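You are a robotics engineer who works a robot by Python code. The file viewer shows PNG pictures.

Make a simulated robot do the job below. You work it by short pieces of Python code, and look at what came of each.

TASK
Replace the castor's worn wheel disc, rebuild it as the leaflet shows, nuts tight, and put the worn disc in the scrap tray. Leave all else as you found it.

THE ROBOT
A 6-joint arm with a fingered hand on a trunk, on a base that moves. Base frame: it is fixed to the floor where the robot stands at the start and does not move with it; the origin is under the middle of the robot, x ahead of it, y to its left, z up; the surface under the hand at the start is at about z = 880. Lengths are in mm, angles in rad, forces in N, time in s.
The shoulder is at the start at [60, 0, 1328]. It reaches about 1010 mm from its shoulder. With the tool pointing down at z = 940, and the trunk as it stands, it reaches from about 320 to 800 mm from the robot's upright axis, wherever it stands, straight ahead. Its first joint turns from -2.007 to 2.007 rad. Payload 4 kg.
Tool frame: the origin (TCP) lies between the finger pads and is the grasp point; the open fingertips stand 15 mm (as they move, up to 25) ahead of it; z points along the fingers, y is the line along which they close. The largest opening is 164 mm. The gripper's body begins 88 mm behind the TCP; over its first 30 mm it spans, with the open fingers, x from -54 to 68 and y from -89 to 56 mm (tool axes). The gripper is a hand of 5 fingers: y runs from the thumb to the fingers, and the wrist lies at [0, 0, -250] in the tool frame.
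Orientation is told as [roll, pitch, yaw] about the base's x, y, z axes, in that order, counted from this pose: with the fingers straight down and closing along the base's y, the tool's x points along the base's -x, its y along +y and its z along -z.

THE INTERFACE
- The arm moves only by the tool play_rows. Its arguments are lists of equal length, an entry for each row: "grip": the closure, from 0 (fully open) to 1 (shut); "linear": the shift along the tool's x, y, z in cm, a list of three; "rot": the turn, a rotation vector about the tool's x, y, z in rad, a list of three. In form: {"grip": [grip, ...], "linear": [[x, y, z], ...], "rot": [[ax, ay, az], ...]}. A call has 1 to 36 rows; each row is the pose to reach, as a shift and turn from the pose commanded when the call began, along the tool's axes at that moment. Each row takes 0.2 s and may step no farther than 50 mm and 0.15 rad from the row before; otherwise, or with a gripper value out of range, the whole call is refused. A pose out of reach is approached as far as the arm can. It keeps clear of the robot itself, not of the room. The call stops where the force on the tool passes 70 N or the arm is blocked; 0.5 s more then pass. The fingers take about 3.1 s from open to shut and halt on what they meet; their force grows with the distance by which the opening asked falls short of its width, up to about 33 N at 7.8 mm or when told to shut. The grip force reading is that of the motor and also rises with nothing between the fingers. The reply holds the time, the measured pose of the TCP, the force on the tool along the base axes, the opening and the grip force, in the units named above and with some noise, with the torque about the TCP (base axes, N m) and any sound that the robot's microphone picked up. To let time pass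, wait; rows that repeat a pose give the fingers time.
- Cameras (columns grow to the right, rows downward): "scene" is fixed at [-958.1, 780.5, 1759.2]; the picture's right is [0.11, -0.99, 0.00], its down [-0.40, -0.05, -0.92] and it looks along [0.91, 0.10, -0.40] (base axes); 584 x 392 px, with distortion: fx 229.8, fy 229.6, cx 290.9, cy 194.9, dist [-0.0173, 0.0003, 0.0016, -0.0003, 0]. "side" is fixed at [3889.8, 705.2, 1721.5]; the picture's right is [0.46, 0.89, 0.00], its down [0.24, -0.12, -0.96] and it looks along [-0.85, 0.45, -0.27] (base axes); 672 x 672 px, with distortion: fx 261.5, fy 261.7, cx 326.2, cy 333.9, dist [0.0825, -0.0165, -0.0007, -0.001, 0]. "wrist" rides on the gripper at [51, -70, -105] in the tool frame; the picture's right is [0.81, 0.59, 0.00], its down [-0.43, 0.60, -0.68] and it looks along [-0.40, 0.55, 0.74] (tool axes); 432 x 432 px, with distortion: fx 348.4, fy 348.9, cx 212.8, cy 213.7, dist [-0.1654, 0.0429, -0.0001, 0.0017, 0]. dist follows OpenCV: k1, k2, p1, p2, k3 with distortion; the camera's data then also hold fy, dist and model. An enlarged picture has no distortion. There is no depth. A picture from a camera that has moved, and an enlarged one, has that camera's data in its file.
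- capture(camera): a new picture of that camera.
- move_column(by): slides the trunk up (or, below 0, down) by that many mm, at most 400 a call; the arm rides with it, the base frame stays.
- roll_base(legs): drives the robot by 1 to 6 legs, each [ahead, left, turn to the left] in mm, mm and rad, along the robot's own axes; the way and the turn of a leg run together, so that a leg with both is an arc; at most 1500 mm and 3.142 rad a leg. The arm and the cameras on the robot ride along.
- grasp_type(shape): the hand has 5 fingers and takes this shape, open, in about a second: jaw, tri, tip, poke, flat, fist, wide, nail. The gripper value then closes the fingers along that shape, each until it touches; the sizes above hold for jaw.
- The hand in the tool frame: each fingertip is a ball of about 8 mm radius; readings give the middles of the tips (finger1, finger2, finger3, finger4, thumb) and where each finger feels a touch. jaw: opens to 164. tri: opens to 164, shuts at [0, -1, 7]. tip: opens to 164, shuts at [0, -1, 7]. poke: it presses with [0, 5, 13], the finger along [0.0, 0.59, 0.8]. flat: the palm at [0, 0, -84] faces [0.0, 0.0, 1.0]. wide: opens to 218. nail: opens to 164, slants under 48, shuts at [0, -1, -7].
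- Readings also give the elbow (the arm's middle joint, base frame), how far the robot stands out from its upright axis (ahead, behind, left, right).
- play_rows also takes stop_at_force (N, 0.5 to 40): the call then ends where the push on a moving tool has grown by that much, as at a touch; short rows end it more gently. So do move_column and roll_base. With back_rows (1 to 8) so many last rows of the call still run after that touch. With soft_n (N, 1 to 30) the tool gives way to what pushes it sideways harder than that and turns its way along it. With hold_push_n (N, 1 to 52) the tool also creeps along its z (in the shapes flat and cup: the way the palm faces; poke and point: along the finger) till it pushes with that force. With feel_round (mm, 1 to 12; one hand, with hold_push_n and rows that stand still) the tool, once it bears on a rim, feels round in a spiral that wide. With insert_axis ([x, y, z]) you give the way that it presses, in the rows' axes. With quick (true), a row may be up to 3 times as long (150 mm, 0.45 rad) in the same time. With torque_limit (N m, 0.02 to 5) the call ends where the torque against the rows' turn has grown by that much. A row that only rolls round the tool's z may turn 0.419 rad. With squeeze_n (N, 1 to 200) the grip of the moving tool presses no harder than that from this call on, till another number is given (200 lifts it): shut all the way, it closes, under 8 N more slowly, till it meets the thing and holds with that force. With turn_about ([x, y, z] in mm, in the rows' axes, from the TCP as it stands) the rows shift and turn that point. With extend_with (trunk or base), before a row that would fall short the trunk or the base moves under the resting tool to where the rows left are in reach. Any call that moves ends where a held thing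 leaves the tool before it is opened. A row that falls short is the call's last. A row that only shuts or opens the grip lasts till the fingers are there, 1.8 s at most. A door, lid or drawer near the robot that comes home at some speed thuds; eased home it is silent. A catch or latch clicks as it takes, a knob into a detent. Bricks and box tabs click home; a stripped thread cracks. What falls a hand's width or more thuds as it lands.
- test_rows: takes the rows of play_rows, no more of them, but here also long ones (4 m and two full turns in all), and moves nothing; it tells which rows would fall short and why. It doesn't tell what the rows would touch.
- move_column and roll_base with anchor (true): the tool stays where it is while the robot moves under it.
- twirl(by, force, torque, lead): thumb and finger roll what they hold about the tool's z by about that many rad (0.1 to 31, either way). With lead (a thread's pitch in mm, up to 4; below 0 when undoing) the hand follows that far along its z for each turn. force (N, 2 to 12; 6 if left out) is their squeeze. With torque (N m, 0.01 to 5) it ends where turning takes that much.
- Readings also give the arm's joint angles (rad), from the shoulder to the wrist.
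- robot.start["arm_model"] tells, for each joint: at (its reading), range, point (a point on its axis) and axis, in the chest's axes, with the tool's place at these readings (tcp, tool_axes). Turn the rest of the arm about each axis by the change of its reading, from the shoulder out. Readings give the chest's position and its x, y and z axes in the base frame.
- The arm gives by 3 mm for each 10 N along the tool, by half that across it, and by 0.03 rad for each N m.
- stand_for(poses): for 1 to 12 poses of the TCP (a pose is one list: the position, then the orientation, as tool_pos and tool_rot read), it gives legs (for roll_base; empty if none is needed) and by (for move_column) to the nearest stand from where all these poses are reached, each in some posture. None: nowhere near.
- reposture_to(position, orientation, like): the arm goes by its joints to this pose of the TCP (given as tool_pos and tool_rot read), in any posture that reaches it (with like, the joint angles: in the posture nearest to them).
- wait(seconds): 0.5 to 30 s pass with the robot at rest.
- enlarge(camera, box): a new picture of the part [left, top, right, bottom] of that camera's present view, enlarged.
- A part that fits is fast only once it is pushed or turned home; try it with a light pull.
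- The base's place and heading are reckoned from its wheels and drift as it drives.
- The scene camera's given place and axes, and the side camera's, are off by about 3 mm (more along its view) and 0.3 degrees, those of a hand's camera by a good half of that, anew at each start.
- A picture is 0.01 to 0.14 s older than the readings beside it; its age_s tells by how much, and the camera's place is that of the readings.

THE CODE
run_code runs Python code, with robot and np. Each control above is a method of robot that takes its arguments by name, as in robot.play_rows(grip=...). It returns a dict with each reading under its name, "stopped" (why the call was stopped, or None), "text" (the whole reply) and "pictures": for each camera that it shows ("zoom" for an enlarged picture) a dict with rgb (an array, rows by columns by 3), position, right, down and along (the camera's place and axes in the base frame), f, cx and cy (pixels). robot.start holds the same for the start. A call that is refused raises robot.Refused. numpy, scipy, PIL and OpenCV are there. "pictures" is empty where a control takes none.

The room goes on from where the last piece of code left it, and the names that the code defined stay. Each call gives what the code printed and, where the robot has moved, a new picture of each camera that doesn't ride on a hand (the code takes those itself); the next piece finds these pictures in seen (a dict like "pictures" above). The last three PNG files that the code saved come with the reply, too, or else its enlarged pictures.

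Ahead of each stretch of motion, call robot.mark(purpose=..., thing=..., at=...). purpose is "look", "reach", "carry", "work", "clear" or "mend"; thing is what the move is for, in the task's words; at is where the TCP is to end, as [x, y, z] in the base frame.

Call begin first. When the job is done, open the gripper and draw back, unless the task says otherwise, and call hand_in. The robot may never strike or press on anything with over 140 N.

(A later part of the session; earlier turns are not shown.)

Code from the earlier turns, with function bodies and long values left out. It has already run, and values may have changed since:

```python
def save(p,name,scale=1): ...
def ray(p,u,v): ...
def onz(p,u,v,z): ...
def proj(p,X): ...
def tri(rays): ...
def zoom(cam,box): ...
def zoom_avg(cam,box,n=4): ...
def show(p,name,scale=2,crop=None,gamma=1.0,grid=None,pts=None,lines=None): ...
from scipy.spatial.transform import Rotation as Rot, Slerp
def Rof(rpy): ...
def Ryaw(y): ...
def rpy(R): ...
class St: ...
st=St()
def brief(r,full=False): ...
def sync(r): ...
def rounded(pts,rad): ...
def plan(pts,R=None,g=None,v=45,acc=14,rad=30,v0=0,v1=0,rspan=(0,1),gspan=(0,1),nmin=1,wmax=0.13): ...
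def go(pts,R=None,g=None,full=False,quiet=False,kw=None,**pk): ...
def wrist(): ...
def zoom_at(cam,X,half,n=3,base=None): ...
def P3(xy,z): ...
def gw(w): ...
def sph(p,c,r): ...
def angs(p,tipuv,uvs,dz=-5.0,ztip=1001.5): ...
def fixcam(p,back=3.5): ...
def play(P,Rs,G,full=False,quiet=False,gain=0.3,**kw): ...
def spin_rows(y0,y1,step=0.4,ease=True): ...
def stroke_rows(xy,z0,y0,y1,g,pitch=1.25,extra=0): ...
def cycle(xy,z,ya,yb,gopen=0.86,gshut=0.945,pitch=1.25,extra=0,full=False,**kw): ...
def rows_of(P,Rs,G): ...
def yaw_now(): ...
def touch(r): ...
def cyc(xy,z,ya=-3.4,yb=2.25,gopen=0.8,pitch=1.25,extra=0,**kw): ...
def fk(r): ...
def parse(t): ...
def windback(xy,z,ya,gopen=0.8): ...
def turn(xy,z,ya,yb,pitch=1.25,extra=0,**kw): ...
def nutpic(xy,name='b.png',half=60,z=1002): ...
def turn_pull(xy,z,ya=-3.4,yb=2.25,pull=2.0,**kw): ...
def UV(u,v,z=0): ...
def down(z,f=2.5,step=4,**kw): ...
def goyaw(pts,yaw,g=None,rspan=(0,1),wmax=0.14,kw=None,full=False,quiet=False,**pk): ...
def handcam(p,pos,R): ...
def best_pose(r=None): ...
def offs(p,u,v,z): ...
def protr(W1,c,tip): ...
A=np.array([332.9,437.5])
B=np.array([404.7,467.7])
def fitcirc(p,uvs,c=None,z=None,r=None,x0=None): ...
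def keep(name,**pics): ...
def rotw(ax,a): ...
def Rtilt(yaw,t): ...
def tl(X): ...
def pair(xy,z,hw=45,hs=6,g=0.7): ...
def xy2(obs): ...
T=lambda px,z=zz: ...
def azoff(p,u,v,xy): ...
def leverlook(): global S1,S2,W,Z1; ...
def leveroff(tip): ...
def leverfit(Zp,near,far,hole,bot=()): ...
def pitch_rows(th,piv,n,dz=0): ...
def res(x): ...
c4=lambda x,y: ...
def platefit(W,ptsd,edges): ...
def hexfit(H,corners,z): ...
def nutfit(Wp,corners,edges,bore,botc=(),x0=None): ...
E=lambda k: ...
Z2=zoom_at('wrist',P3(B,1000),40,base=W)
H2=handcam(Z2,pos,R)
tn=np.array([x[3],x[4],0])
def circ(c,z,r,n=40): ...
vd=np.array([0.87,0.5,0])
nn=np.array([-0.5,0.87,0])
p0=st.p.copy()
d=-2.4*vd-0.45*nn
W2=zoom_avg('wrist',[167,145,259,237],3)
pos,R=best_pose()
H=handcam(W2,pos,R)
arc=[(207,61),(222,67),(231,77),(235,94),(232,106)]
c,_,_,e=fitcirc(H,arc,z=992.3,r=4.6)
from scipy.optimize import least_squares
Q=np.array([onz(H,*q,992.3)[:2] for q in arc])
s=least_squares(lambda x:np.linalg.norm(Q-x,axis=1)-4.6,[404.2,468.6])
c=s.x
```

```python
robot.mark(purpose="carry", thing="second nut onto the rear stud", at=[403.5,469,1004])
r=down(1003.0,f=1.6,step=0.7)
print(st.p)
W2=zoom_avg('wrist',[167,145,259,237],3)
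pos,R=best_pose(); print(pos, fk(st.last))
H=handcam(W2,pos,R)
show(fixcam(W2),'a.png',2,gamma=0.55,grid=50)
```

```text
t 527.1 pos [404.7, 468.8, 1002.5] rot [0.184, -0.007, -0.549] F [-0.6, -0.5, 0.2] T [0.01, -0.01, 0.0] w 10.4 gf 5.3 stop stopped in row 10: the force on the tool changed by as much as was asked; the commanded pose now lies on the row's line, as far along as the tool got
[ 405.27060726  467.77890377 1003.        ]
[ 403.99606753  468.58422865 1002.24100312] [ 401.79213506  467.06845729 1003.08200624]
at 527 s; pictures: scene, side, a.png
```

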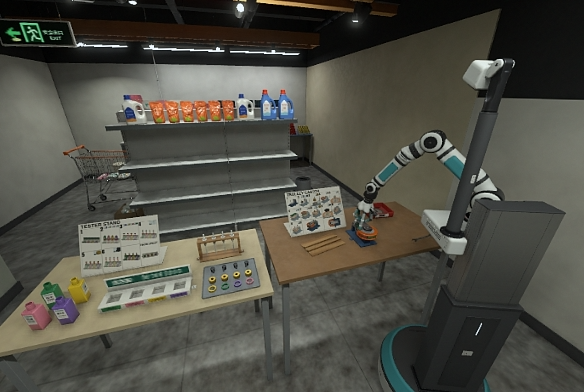

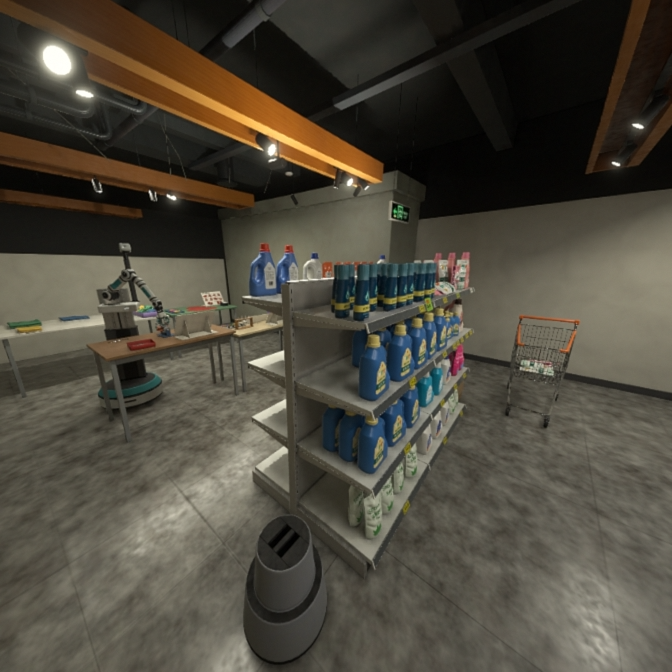

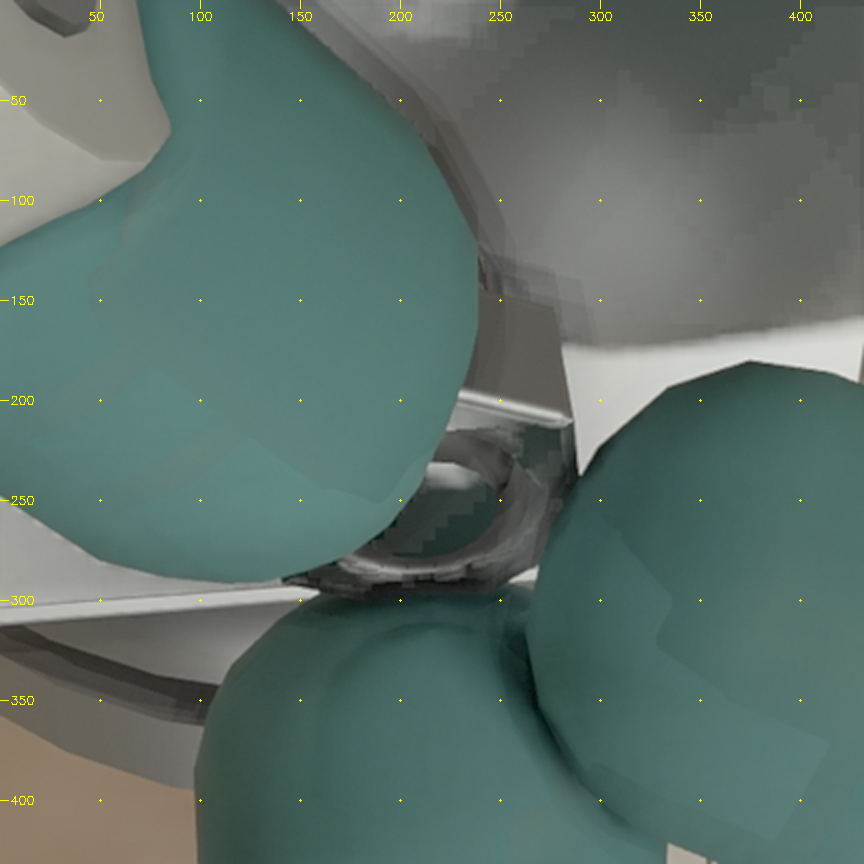

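```python
robot.mark(purpose="work", thing="second nut, start the thread", at=[405,467.5,1001.5])
p0=st.p.copy(); xyB=np.array([405.5,467.5])
P=[];Rs=[]
for k,(t,y) in enumerate([(1/3,-0.58),(2/3,-0.62),(1,-0.68)]):
    Rk=Ryaw(y)@Rot.from_rotvec(-tn*(1-t)).as_matrix()
    P.append(P3(p0[:2]+(xyB-p0[:2])*t,p0[2]-0.25*(k+1))); Rs.append(Rk)
p,r_,g=stroke_rows(xyB,P[-1][2],-0.68,-2.0,1.0,extra=-0.4)
r=play(P+p,Rs+r_,[1.0]*(3+len(p)),gain=0,full=True)
W2=zoom_avg('wrist',[167,145,259,237],3)
show(fixcam(W2),'a.png',2,gamma=0.55,grid=50)
```

```text
t: 529.0
tool_pos: [405.0, 468.8, 1002.7]
tool_rot: [0.003, 0.0, -2.003]
ft_force: [1.5, 0.2, 2.0]
ft_torque: [-0.03, -0.02, 0.0]
width: 10.0
grasp_force: 5.4
shape: nail
fingertips: [[93.8, -30.6, 3.7], [8.4, 10.5, -7.9], [-6.7, 11.2, -7.4], [-93.5, -29.5, 3.4], [-0.1, -11.3, -8.0]]
touch: [-, [3.5, 6.9, -2.7], [-2.6, 6.4, -2.2], -, [2.8, -7.1, -1.1]]
joint angles: [-0.935, 0.829, 0.0, 1.609, -0.002, 0.702, 1.368]
elbow: [229.9, 234.1, 1538.8]
joints allow a turn about the tool's z of: [1.571, -4.363]
trunk travel left (down, up): [-856.0, 134.0]
robot x, y, heading: [2.8, -1.3, 0.004]
stands out: [473.0, 308.0, 577.0, 308.0]
chest position: [0.6, 3.5, 1326.9]
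chest axes: [[1.0, -0.0001, -0.0011], [0.0001, 1.0, -0.0025], [0.0011, 0.0025, 1.0]]
at 529 s; pictures: scene, side, a.png
```

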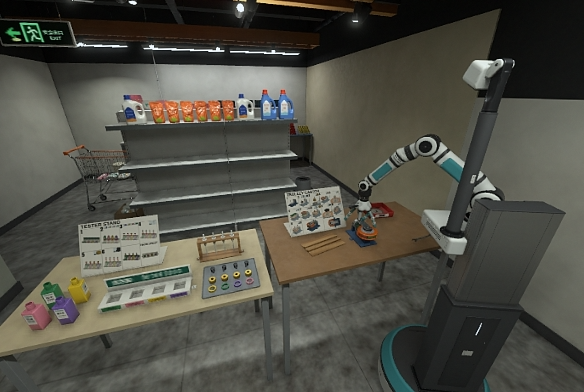

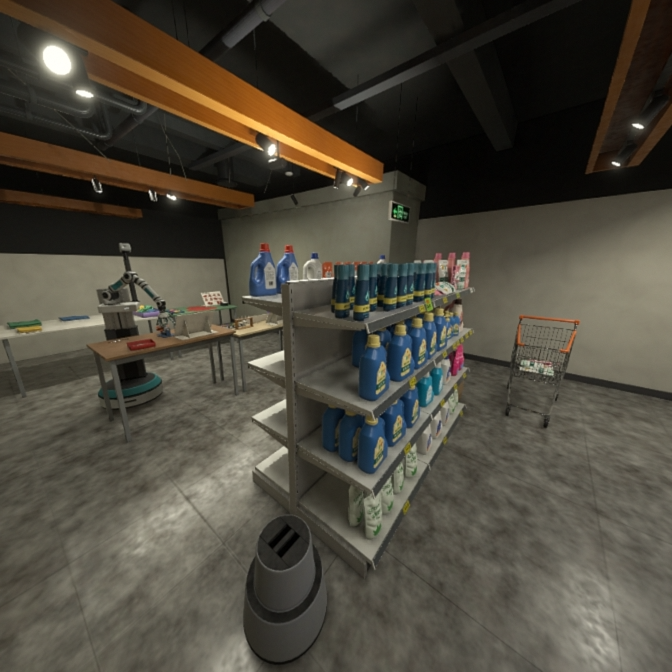

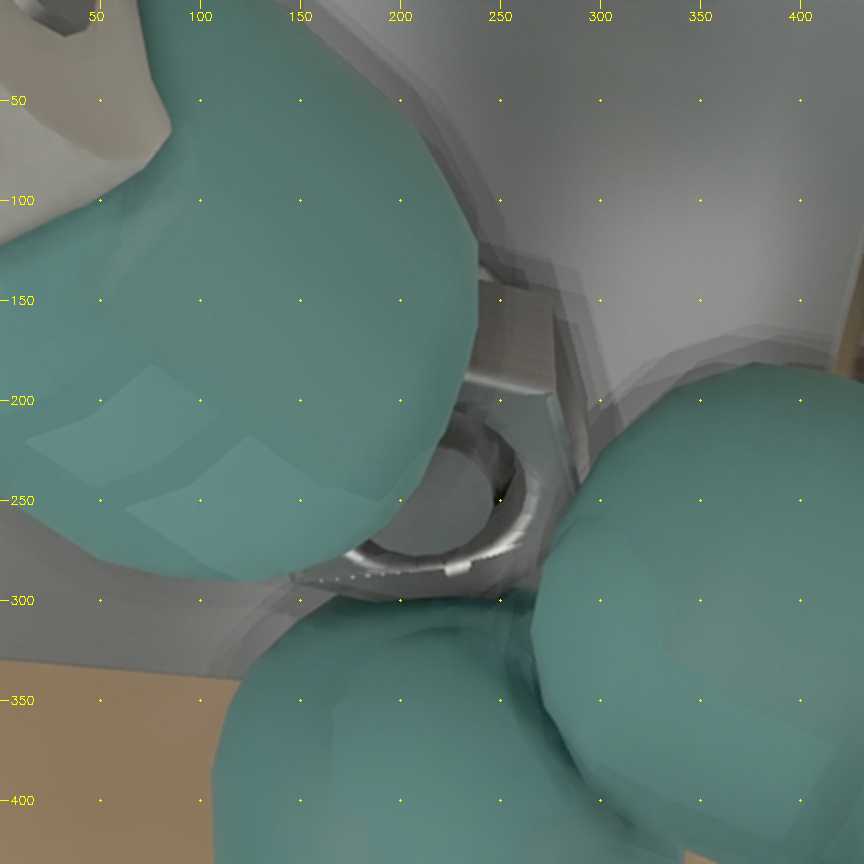

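```python
robot.mark(purpose="clear", thing="second nut", at=[405,468,1036])
p0=st.p.copy()
r=play([p0,P3(p0,1006),P3(p0,1018),P3(p0,1031),P3(p0,1036)],[st.R]*5,[gw(25)]*5,gain=0)
robot.mark(purpose="reach", thing="second nut", at=[405,468,1022])
r=robot.grasp_type(shape='jaw'); st.last=r; st.g=0
ys=spin_rows(-2.0,2.15,0.38); n=len(ys)
P=[P3(xyB,1036)]*n+[P3(xyB,1031),P3(xyB,1023)]
r=play(P,[Ryaw(y) for y in ys]+[Ryaw(2.15)]*2,[0.82]*(n+2),gain=0,full=True)
W1=nutpic(B,'a.png',45)
```

```text
t 531.3 pos [402.7, 468.9, 1035.7] rot [0.002, -0.002, -1.999] F [-0.1, -1.0, 0.3] T [0.02, -0.01, 0.05] w 25.0 gf 0.1 stop None
t: 535.4
tool_pos: [403.0, 468.3, 1023.1]
tool_rot: [0.001, 0.003, 2.153]
ft_force: [-0.2, -0.7, 0.1]
ft_torque: [0.0, 0.0, -0.03]
width: 30.2
grasp_force: 0.0
shape: jaw
fingertips: [[20.6, -6.0, 5.1], [12.0, 16.6, 6.0], [-11.6, 17.0, 6.4], [-20.2, -6.2, 5.9], [-0.2, -21.4, 5.2]]
joint angles: [-0.937, 0.787, 0.0, 1.62, -0.002, 0.735, -2.786]
elbow: [224.9, 226.0, 1549.1]
joints allow a turn about the tool's z of: [5.76, -0.175]
trunk travel left (down, up): [-856.0, 134.0]
robot x, y, heading: [2.8, -1.3, 0.004]
stands out: [521.0, 308.0, 534.0, 308.0]
chest position: [0.5, 3.7, 1326.9]
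chest axes: [[1.0, 0.0, -0.001], [0.0, 1.0, -0.0027], [0.001, 0.0027, 1.0]]
at 535 s; pictures: scene, side, a.png
```

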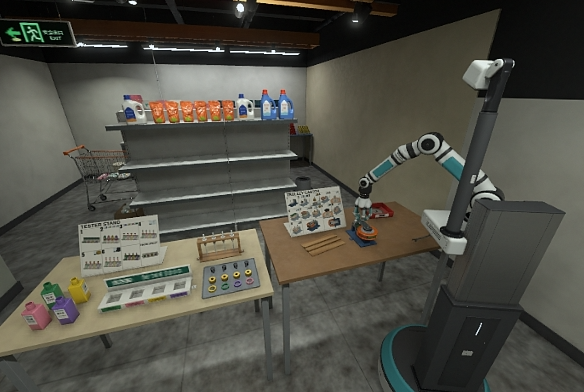

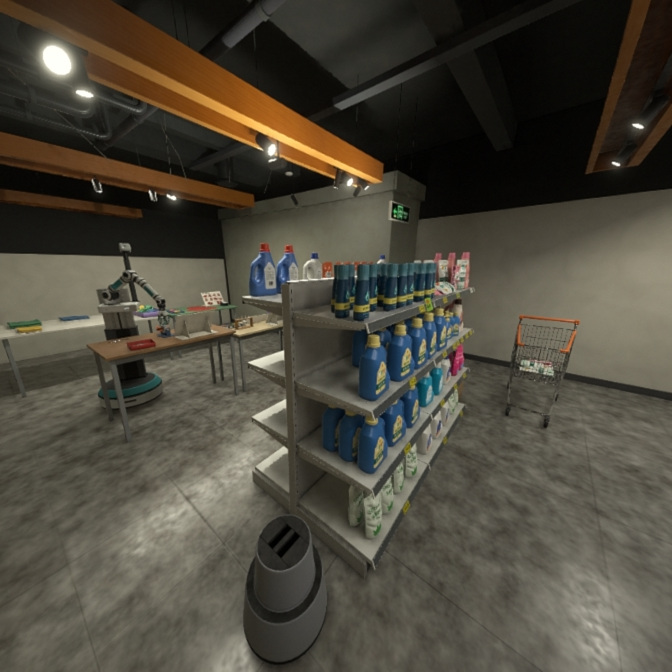

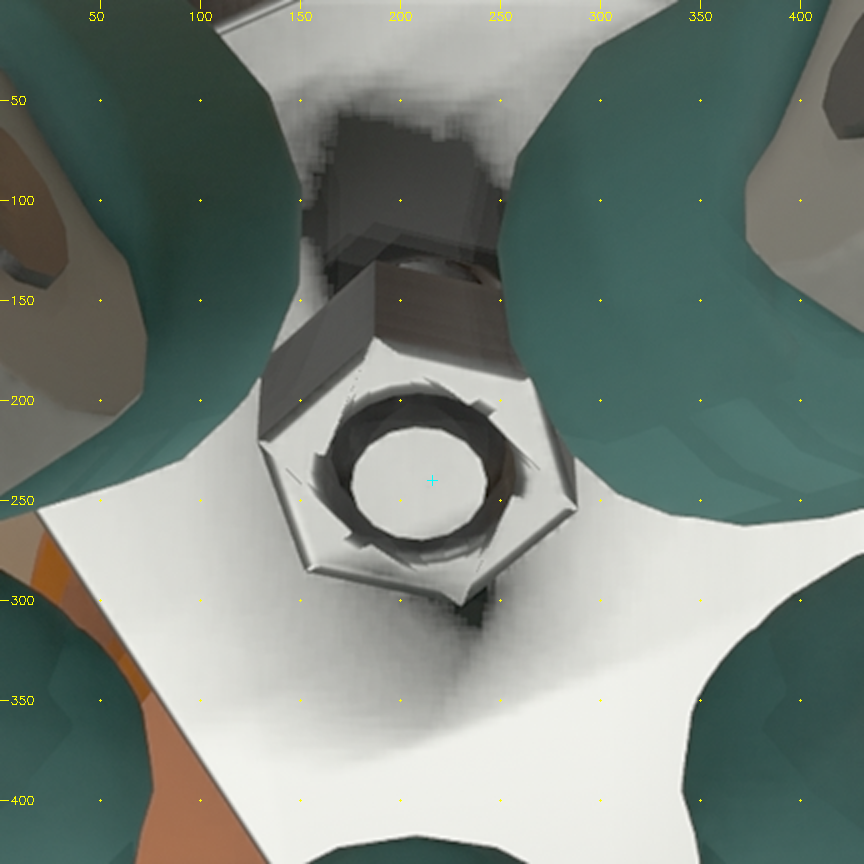

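```python
print(offs(W1,209.5,241.5,1004.3), protr(W1,(209,236),(209.5,241.5)), st.p, best_pose()[0])
```

```text
[ 0.85 -0.03] 0.89 [ 405.5  467.5 1023. ] [ 402.69515122  468.23351958 1022.95543499]
at 535 s; pictures: none, as the robot has not moved
```

```python
xyB=np.array([405.9,467.5])
robot.mark(purpose="reach", thing="second nut", at=[405,468,1012.5])
r=play([P3(xyB,1018),P3(xyB,1013.5),P3(xyB,1012.5)],[st.R]*3,[0.84,0.85,0.85],gain=0,squeeze_n=6)
robot.mark(purpose="work", thing="second nut, run it down", at=[405,468,1011.5])
r=turn(xyB,1012.5,2.15,-3.45,pitch=1.0)
r=windback(xyB,1012.5,2.15,0.85)
W1=nutpic(B,'a.png',45)
```

```text
t 536.3 pos [404.3, 467.6, 1014.5] rot [0.002, 0.003, 2.151] F [0.0, 0.5, 0.0] T [-0.01, -0.02, 0.0] w 24.7 gf 0.0 stop None
t 540.7 pos [405.2, 468.5, 1012.7] rot [0.0, -0.001, 2.833] F [-0.2, -1.2, 5.4] T [-0.01, 0.03, 0.0] w 8.0 gf 5.8 stop None
   fk [ 402.7  467.7 1012.5] cmd [ 405.9  467.5 1011.6] [[6.2, -1.2, 7.9], [5.5, 6.1, 8.0], [-3.5, 7.2, 6.9], [-6.8, -2.1, 7.0], [1.5, -5.9, 7.3]]
t 546.2 pos [403.8, 468.1, 1014.2] rot [-0.003, 0.002, 2.153] F [0.2, 0.1, 0.7] T [0.0, -0.01, -0.01] w 23.7 gf 0.0 stop None
   fk [ 402.   468.5 1013.8] cmd [ 405.9  467.5 1012.5]
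at 546 s; pictures: scene, side, a.png
```

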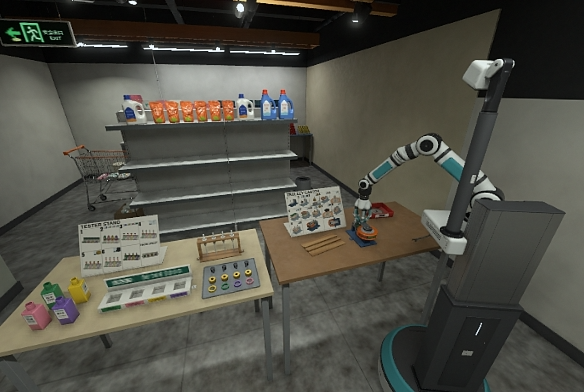

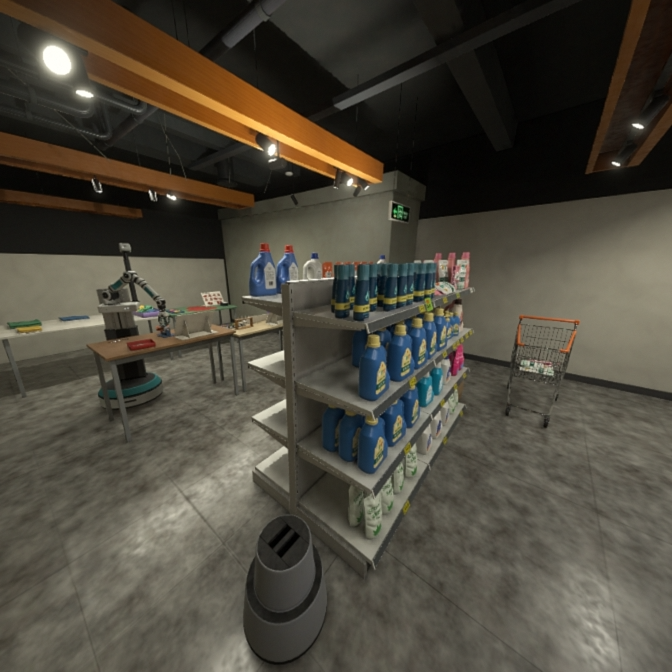

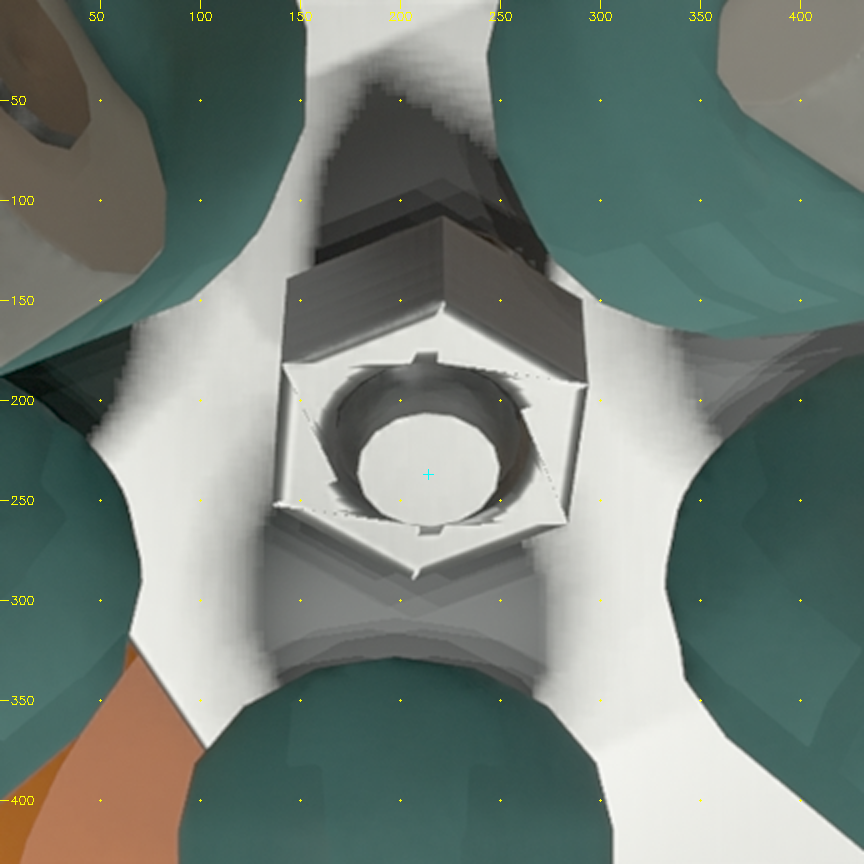

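```python
print(offs(W1,214,234,1004.3), protr(W1,(214,221),(214,234)))
def stroke2(xy,z0,z1,ya,yb,**kw):
    ys=spin_rows(ya,yb); 
    P=[P3(xy,z0)]+[P3(xy,z0+(z1-z0)*(y-ya)/(yb-ya)) for y in ys]
    # first row closes in place, as a pure grip row
    P[0]=st.p.copy()
    r=play(P,[st.R]+[Ryaw(y) for y in ys],[1.0]*len(P),gain=0,**kw); print('   fk',fk(r).round(1),'cmd',st.p.round(1),r.get('touch')); return r
r=stroke2(xyB,1011.2,1010.6,2.15,-3.45)
r=windback(xyB,1011.3,2.15,0.85)
W1=nutpic(B,'a.png',45)
```

```text
[-1.03 -1.15] 1.89
t 550.2 pos [404.1, 467.6, 1014.0] rot [-0.002, -0.002, 2.836] F [-0.6, -0.7, 4.2] T [-0.02, -0.01, 0.0] w 7.6 gf 6.0 stop None
   fk [ 402.2  467.6 1013.1] cmd [ 405.9  467.5 1010.6] [[6.0, -1.9, 9.3], [3.5, 6.7, 9.3], [-4.8, 6.2, 8.9], [-6.9, -2.3, 9.3], [-1.9, -5.8, 8.2]]
t 554.9 pos [404.5, 467.5, 1012.6] rot [-0.004, 0.003, 2.156] F [0.5, -0.9, -0.8] T [0.03, 0.0, 0.03] w 25.9 gf 0.1 stop None
   fk [ 402.   466.1 1011.8] cmd [ 405.9  467.5 1011.3]
at 555 s; pictures: scene, side, a.png
```

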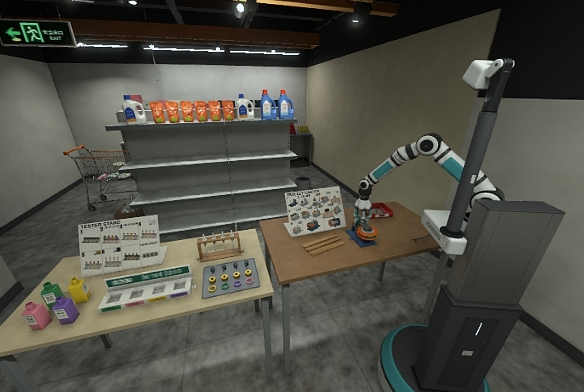

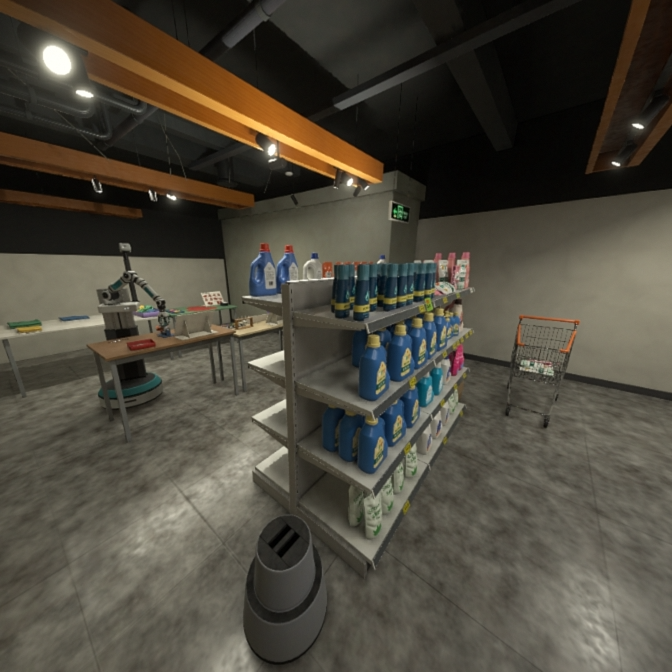

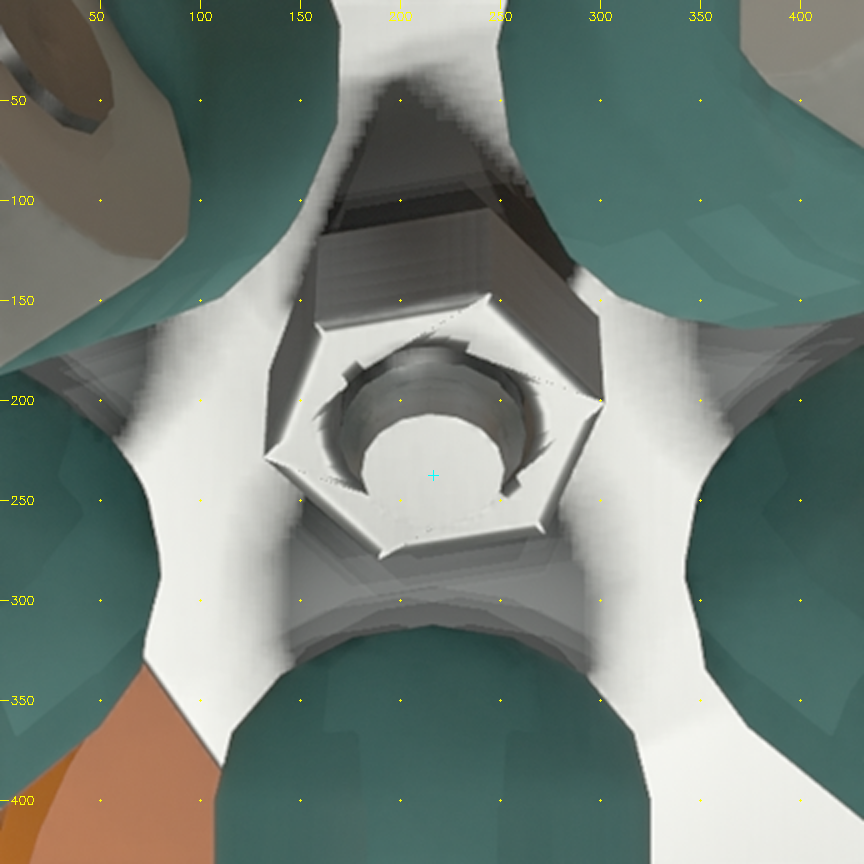

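```python
print(offs(W1,216,235,1004.3), protr(W1,(216.3,214.2),(216,235)))
r=stroke2(xyB,1011.3,1011.0,2.15,-3.45,hold_push_n=8)
r=windback(xyB,1011.3,2.15,0.85)
W1=nutpic(B,'a.png',45)
```

```text
[-0.76 -0.05] 3.05
t 561.1 pos [404.6, 467.7, 1011.9] rot [0.002, 0.001, 2.833] F [-1.1, -4.8, 7.8] T [-0.09, 0.03, 0.02] w 8.9 gf 6.4 stop None
   fk [ 402.9  466.2 1012.8] cmd [ 405.9  467.5 1009.6] [[6.0, -3.1, 8.9], [3.7, 4.9, 8.7], [-4.6, 6.0, 10.9], [-6.8, -2.9, 8.4], [-0.5, -8.3, 8.5]]
t 566.3 pos [407.6, 470.0, 1010.0] rot [-0.012, 0.002, 2.146] F [10.7, 3.5, 0.3] T [-0.03, -0.06, -0.24] w 24.3 gf 0.1 stop None
   fk [ 406.9  468.1 1011.7] cmd [ 405.9  467.5 1011.3]
at 566 s; pictures: scene, side, a.png
```

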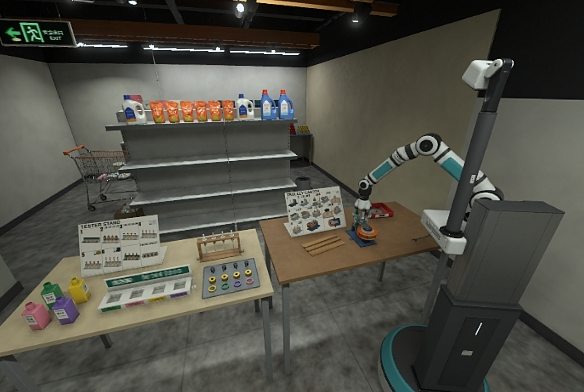

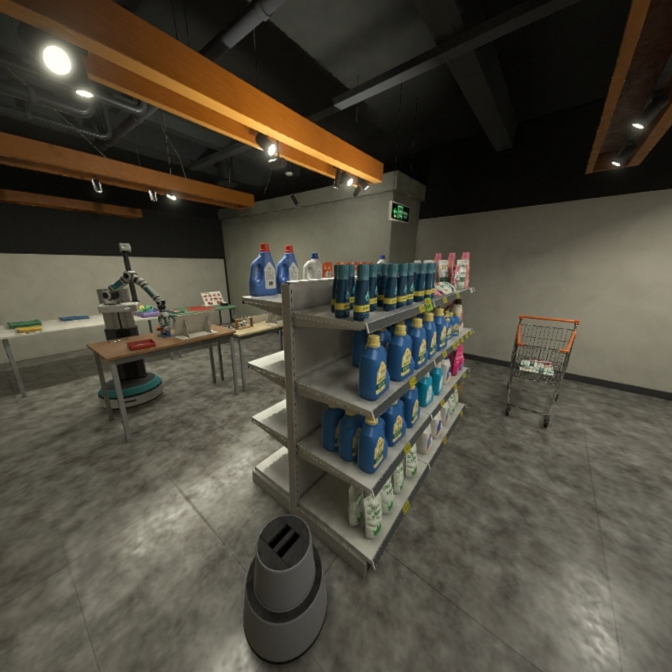

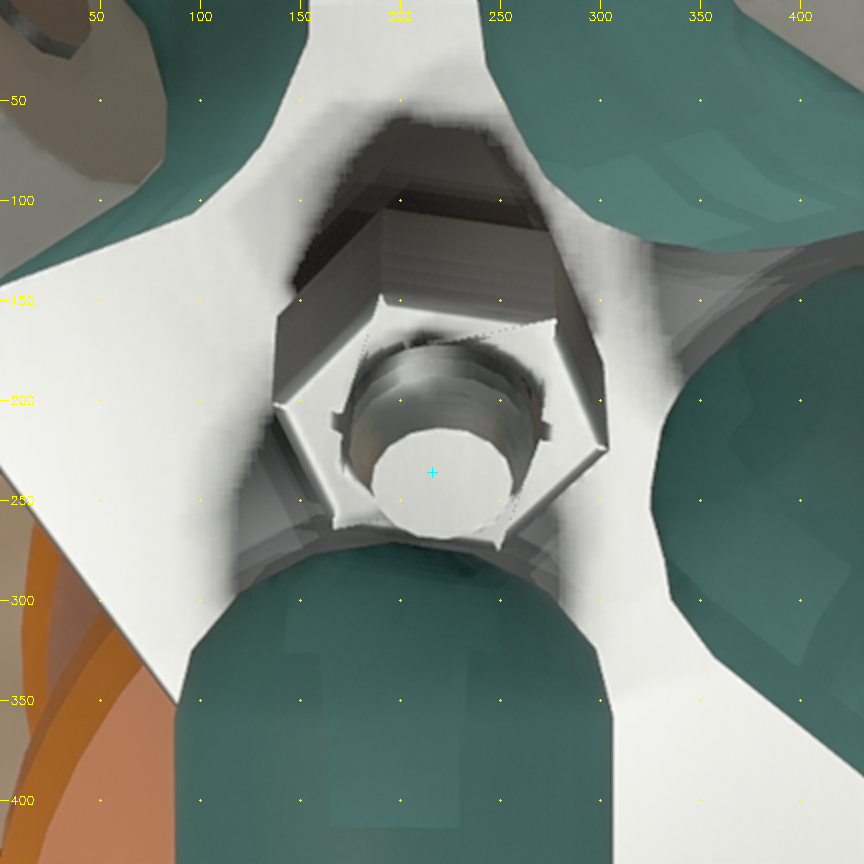

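```python
print(offs(W1,221,241,1004.3), protr(W1,(220.5,212),(221,241)))
robot.mark(purpose="mend", thing="fingertip caught on the top plate", at=[405,468,1013.5])
r=play([P3(xyB,1013.0),P3(xyB,1013.6)],[st.R]*2,[0.85]*2,gain=0)
W1=nutpic(B,'a.png',45)
```

```text
[-4.68 -1.54] 4.17
t 567.2 pos [403.0, 468.3, 1011.8] rot [-0.003, -0.002, 2.15] F [-0.2, 0.0, 0.5] T [-0.05, -0.01, -0.03] w 24.3 gf 0.1 stop None
at 567 s; pictures: scene, side, a.png
```

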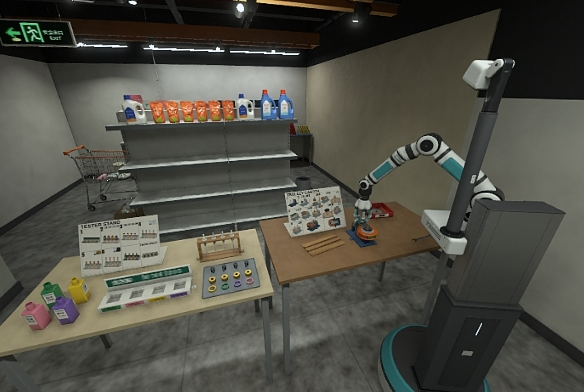

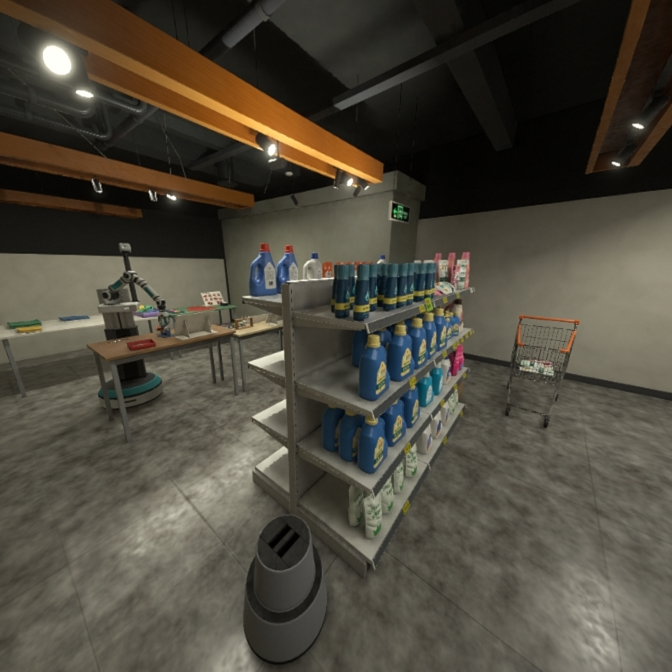

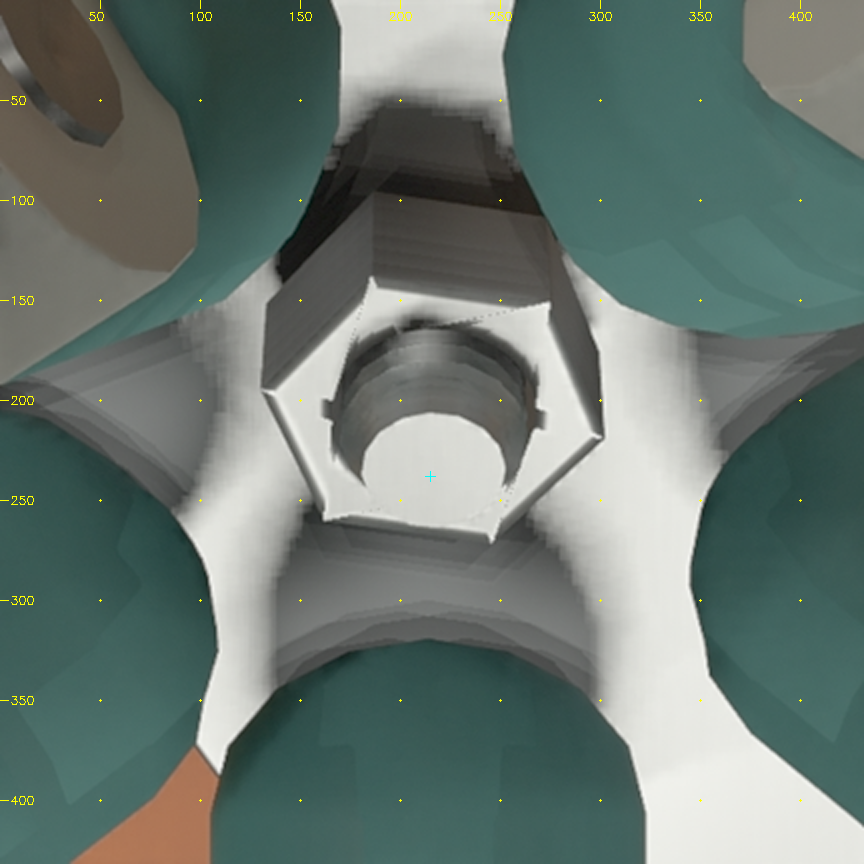

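```python
st.p[2]=1011.8
def stroke3(xy,ya,yb,push,**kw):
    z=st.p[2]; r=stroke2(xy,z,z-0.3,ya,yb,hold_push_n=push,**kw)
    st.p[2]=r['tool_pos'][2]-0.5*r['ft_force'][2]; return r
def windback2(xy,z,ya,gopen=0.85,zhi=1014):
    y=yaw_now(); ys=spin_rows(y,ya,0.41); n=len(ys); q0=st.p.copy()
    P=[q0,P3(xy,zhi-1)];Rs=[st.R,st.R];G=[gopen,gopen]
    for i,yy in enumerate(ys):
        zz=zhi if i<n-2 else (0.5*(zhi+z) if i==n-2 else z)
        P.append(P3(xy,zz)); Rs.append(Ryaw(yy)); G.append(gopen)
    r=play(P,Rs,G,gain=0); print('   fk',fk(r).round(1),'cmd',st.p.round(1)); return r
robot.mark(purpose="work", thing="second nut, run it down", at=[405,468,1011.5])
r=stroke3(xyB,2.15,-3.45,10)
r=windback2(xyB,1012.0,2.15)
W1=nutpic(B,'a.png',45)
```

```text
t 573.2 pos [404.2, 467.5, 1014.2] rot [-0.002, 0.005, 2.838] F [0.9, -3.2, 9.3] T [-0.02, -0.06, -0.03] w 4.9 gf 6.1 stop None
   fk [ 403.3  467.3 1016.1] cmd [ 405.9  467.5 1011.4] [None, [4.9, 5.2, 10.7], None, [-5.7, -2.4, 10.3], None]
t 578.1 pos [403.6, 469.1, 1011.5] rot [-0.004, 0.001, 2.151] F [-0.5, 0.6, 0.9] T [-0.02, 0.04, -0.03] w 24.7 gf 0.1 stop None
   fk [ 402.1  466.8 1013.2] cmd [ 405.9  467.5 1012. ]
at 578 s; pictures: scene, side, a.png
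```

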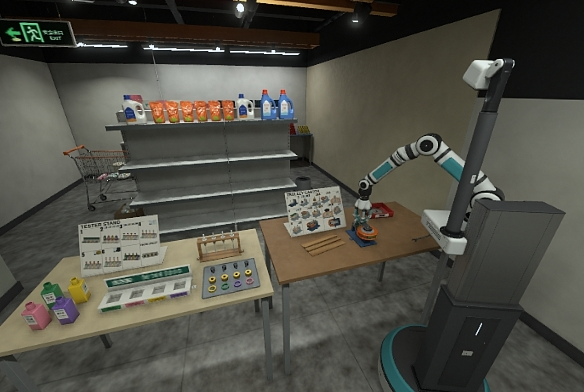

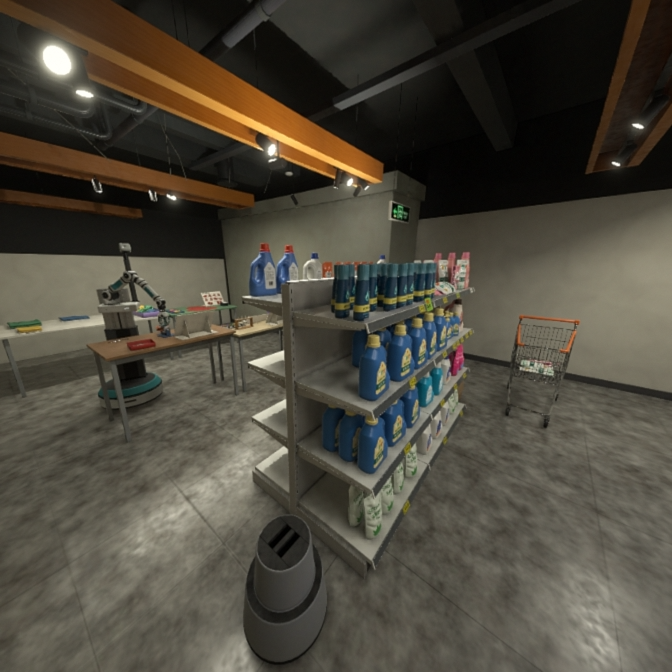

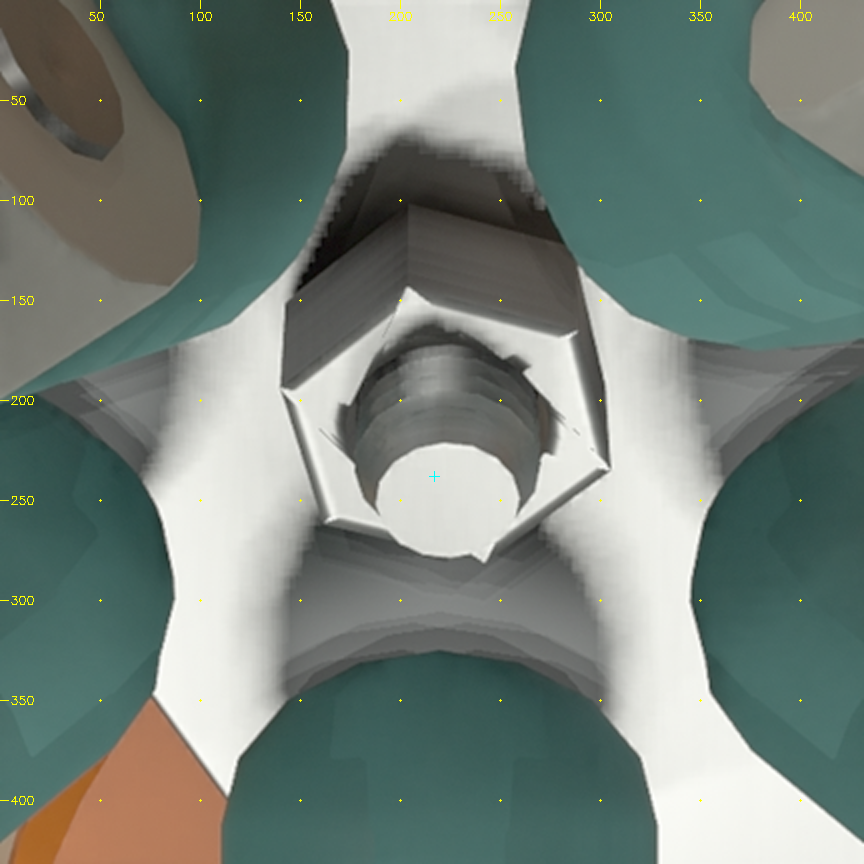

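```python
print(offs(W1,224,250,1004.3), protr(W1,(223.8,213.2),(224,250)))
r=stroke3(xyB,2.15,-3.45,14,squeeze_n=5,torque_limit=0.35)
print(r['text'])
W1=nutpic(B,'a.png',45)
```

```text
[-0.95 -0.31] 5.41
t 584.3 pos [404.9, 466.6, 1013.5] rot [-0.003, 0.01, 2.833] F [0.9, -5.8, 13.6] T [-0.1, -0.05, 0.08] w 7.9 gf 5.0 stop None
   fk [ 404.9  467.  1014.2] cmd [ 405.9  467.5 1009.4] [[5.1, -4.2, 9.2], [3.5, 4.2, 9.2], [-2.2, 5.5, 9.6], [-7.2, 2.2, 12.0], None]
t: 584.3
tool_pos: [404.9, 466.6, 1013.5]
tool_rot: [-0.003, 0.01, 2.833]
ft_force: [0.9, -5.8, 13.6]
ft_torque: [-0.1, -0.05, 0.08]
width: 7.9
grasp_force: 5.0
shape: jaw
fingertips: [[7.3, -5.4, 4.3], [8.2, 4.8, 5.0], [-1.6, 9.9, 5.3], [-10.2, 4.3, 5.3], [-0.3, -9.8, 4.8]]
touch: [[5.1, -4.2, 9.2], [3.5, 4.2, 9.2], [-2.2, 5.5, 9.6], [-7.2, 2.2, 12.0], -]
joint angles: [-0.937, 0.812, 0.0, 1.611, -0.012, 0.712, 2.826]
elbow: [226.4, 228.7, 1542.6]
joints allow a turn about the tool's z of: [0.175, -5.76]
trunk travel left (down, up): [-856.0, 134.0]
robot x, y, heading: [2.8, -1.3, 0.004]
stands out: [500.0, 308.0, 544.0, 308.0]
chest position: [1.4, 2.1, 1328.0]
chest axes: [[1.0, 0.0, -0.0005], [0.0, 1.0, -0.0012], [0.0005, 0.0012, 1.0]]
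at 584 s; pictures: scene, side, a.png
```

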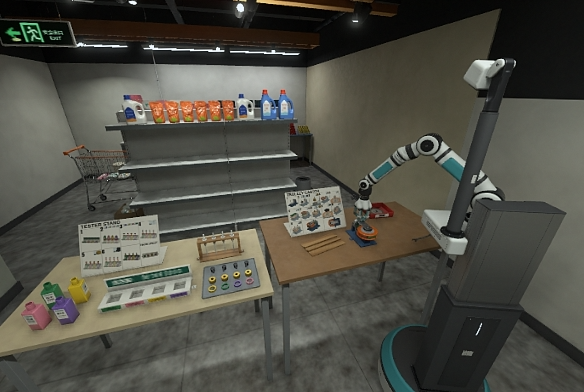

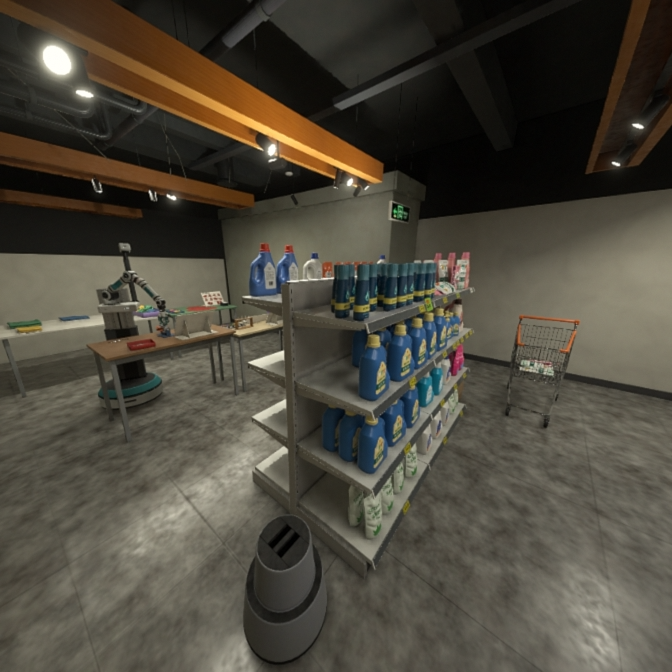

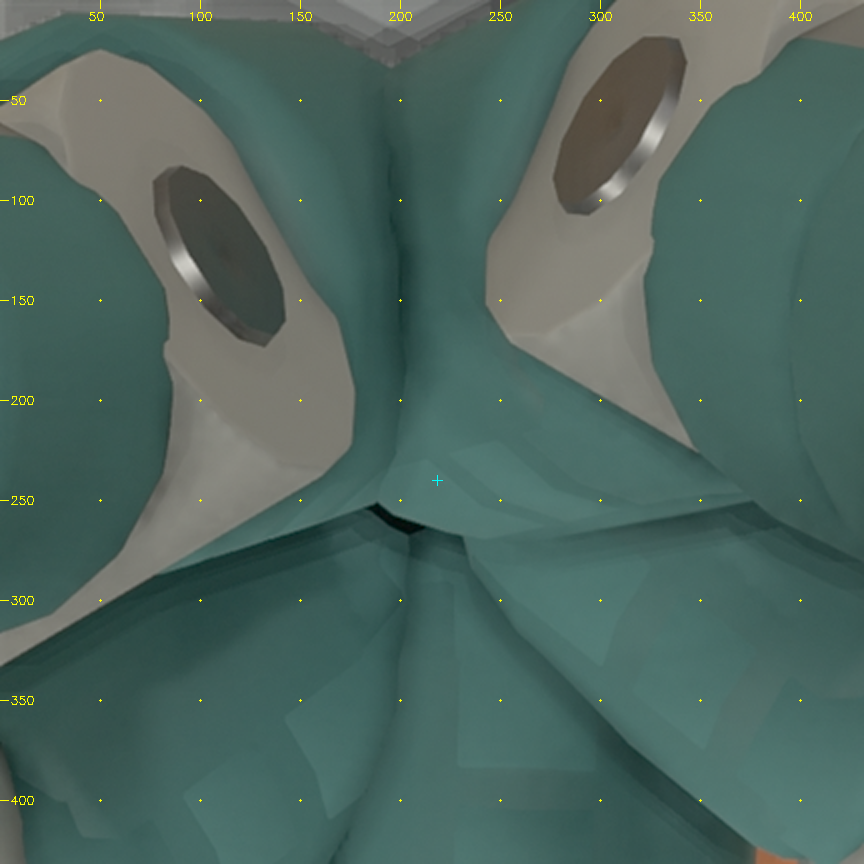

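```python
robot.mark(purpose="clear", thing="second nut", at=[405,468,1028])
q0=st.p.copy(); y=yaw_now(); print(y,q0)
ys=spin_rows(y,1.6,0.41); n=len(ys)
P=[q0,P3(xyB,1015)]+[P3(xyB,1015+13*min(1,(i+1)/5)) for i in range(n)]
r=play(P,[st.R]*2+[Ryaw(v) for v in ys],[0.82]*len(P),gain=0)
W1=nutpic(B,'a.png',45)
```

```text
-3.4499999999999993 [ 405.9  467.5 1006.7]
Traceback (most recent call last):
  File "code189", line 5, in <module>
    r=play(P,[st.R]*2+[Ryaw(v) for v in ys],[0.82]*len(P),gain=0)
  File "code20", line 5, in play
    r=robot.play_rows(**rows_of(P,Rs,G),**kw); st.last=r; st.g=float(G[-1]); LOG.append(r['text'])
Refused: row 3 steps farther than a row can; nothing moved
at 584 s; pictures: scene, side
```

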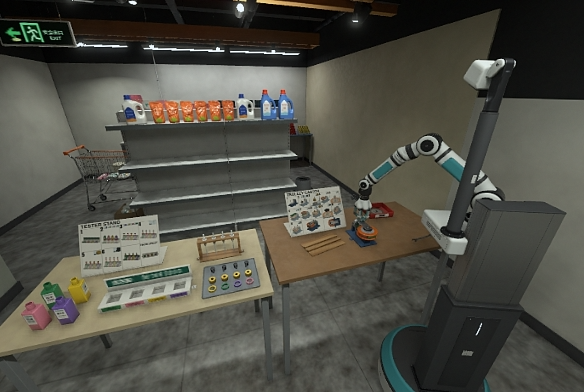

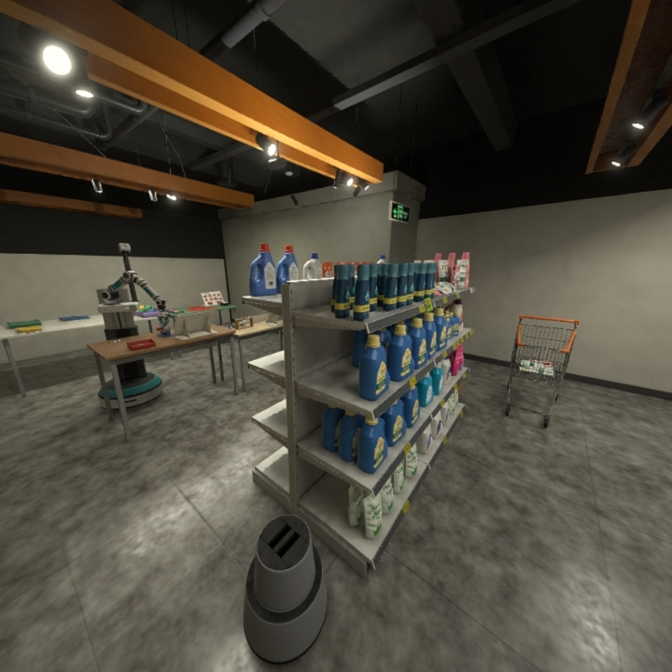

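```python
P=[P3(xyB,1011),P3(xyB,1014),P3(xyB,1019),P3(xyB,1025),P3(xyB,1028)]; Rs=[st.R]*3+[Ryaw(y+0.06),Ryaw(y+0.2)]
ys=spin_rows(y+0.2,1.6,0.41)
r=play(P+[P3(xyB,1028)]*len(ys),Rs+[Ryaw(v) for v in ys],[0.82]*(5+len(ys)),gain=0)
W1=nutpic(B,'a.png',45)
```

```text
t 588.3 pos [404.9, 466.9, 1027.6] rot [0.0, -0.001, 1.604] F [-0.2, -1.2, 0.1] T [-0.01, 0.0, -0.01] w 28.7 gf 0.1 stop None
at 588 s; pictures: scene, side, a.png
```

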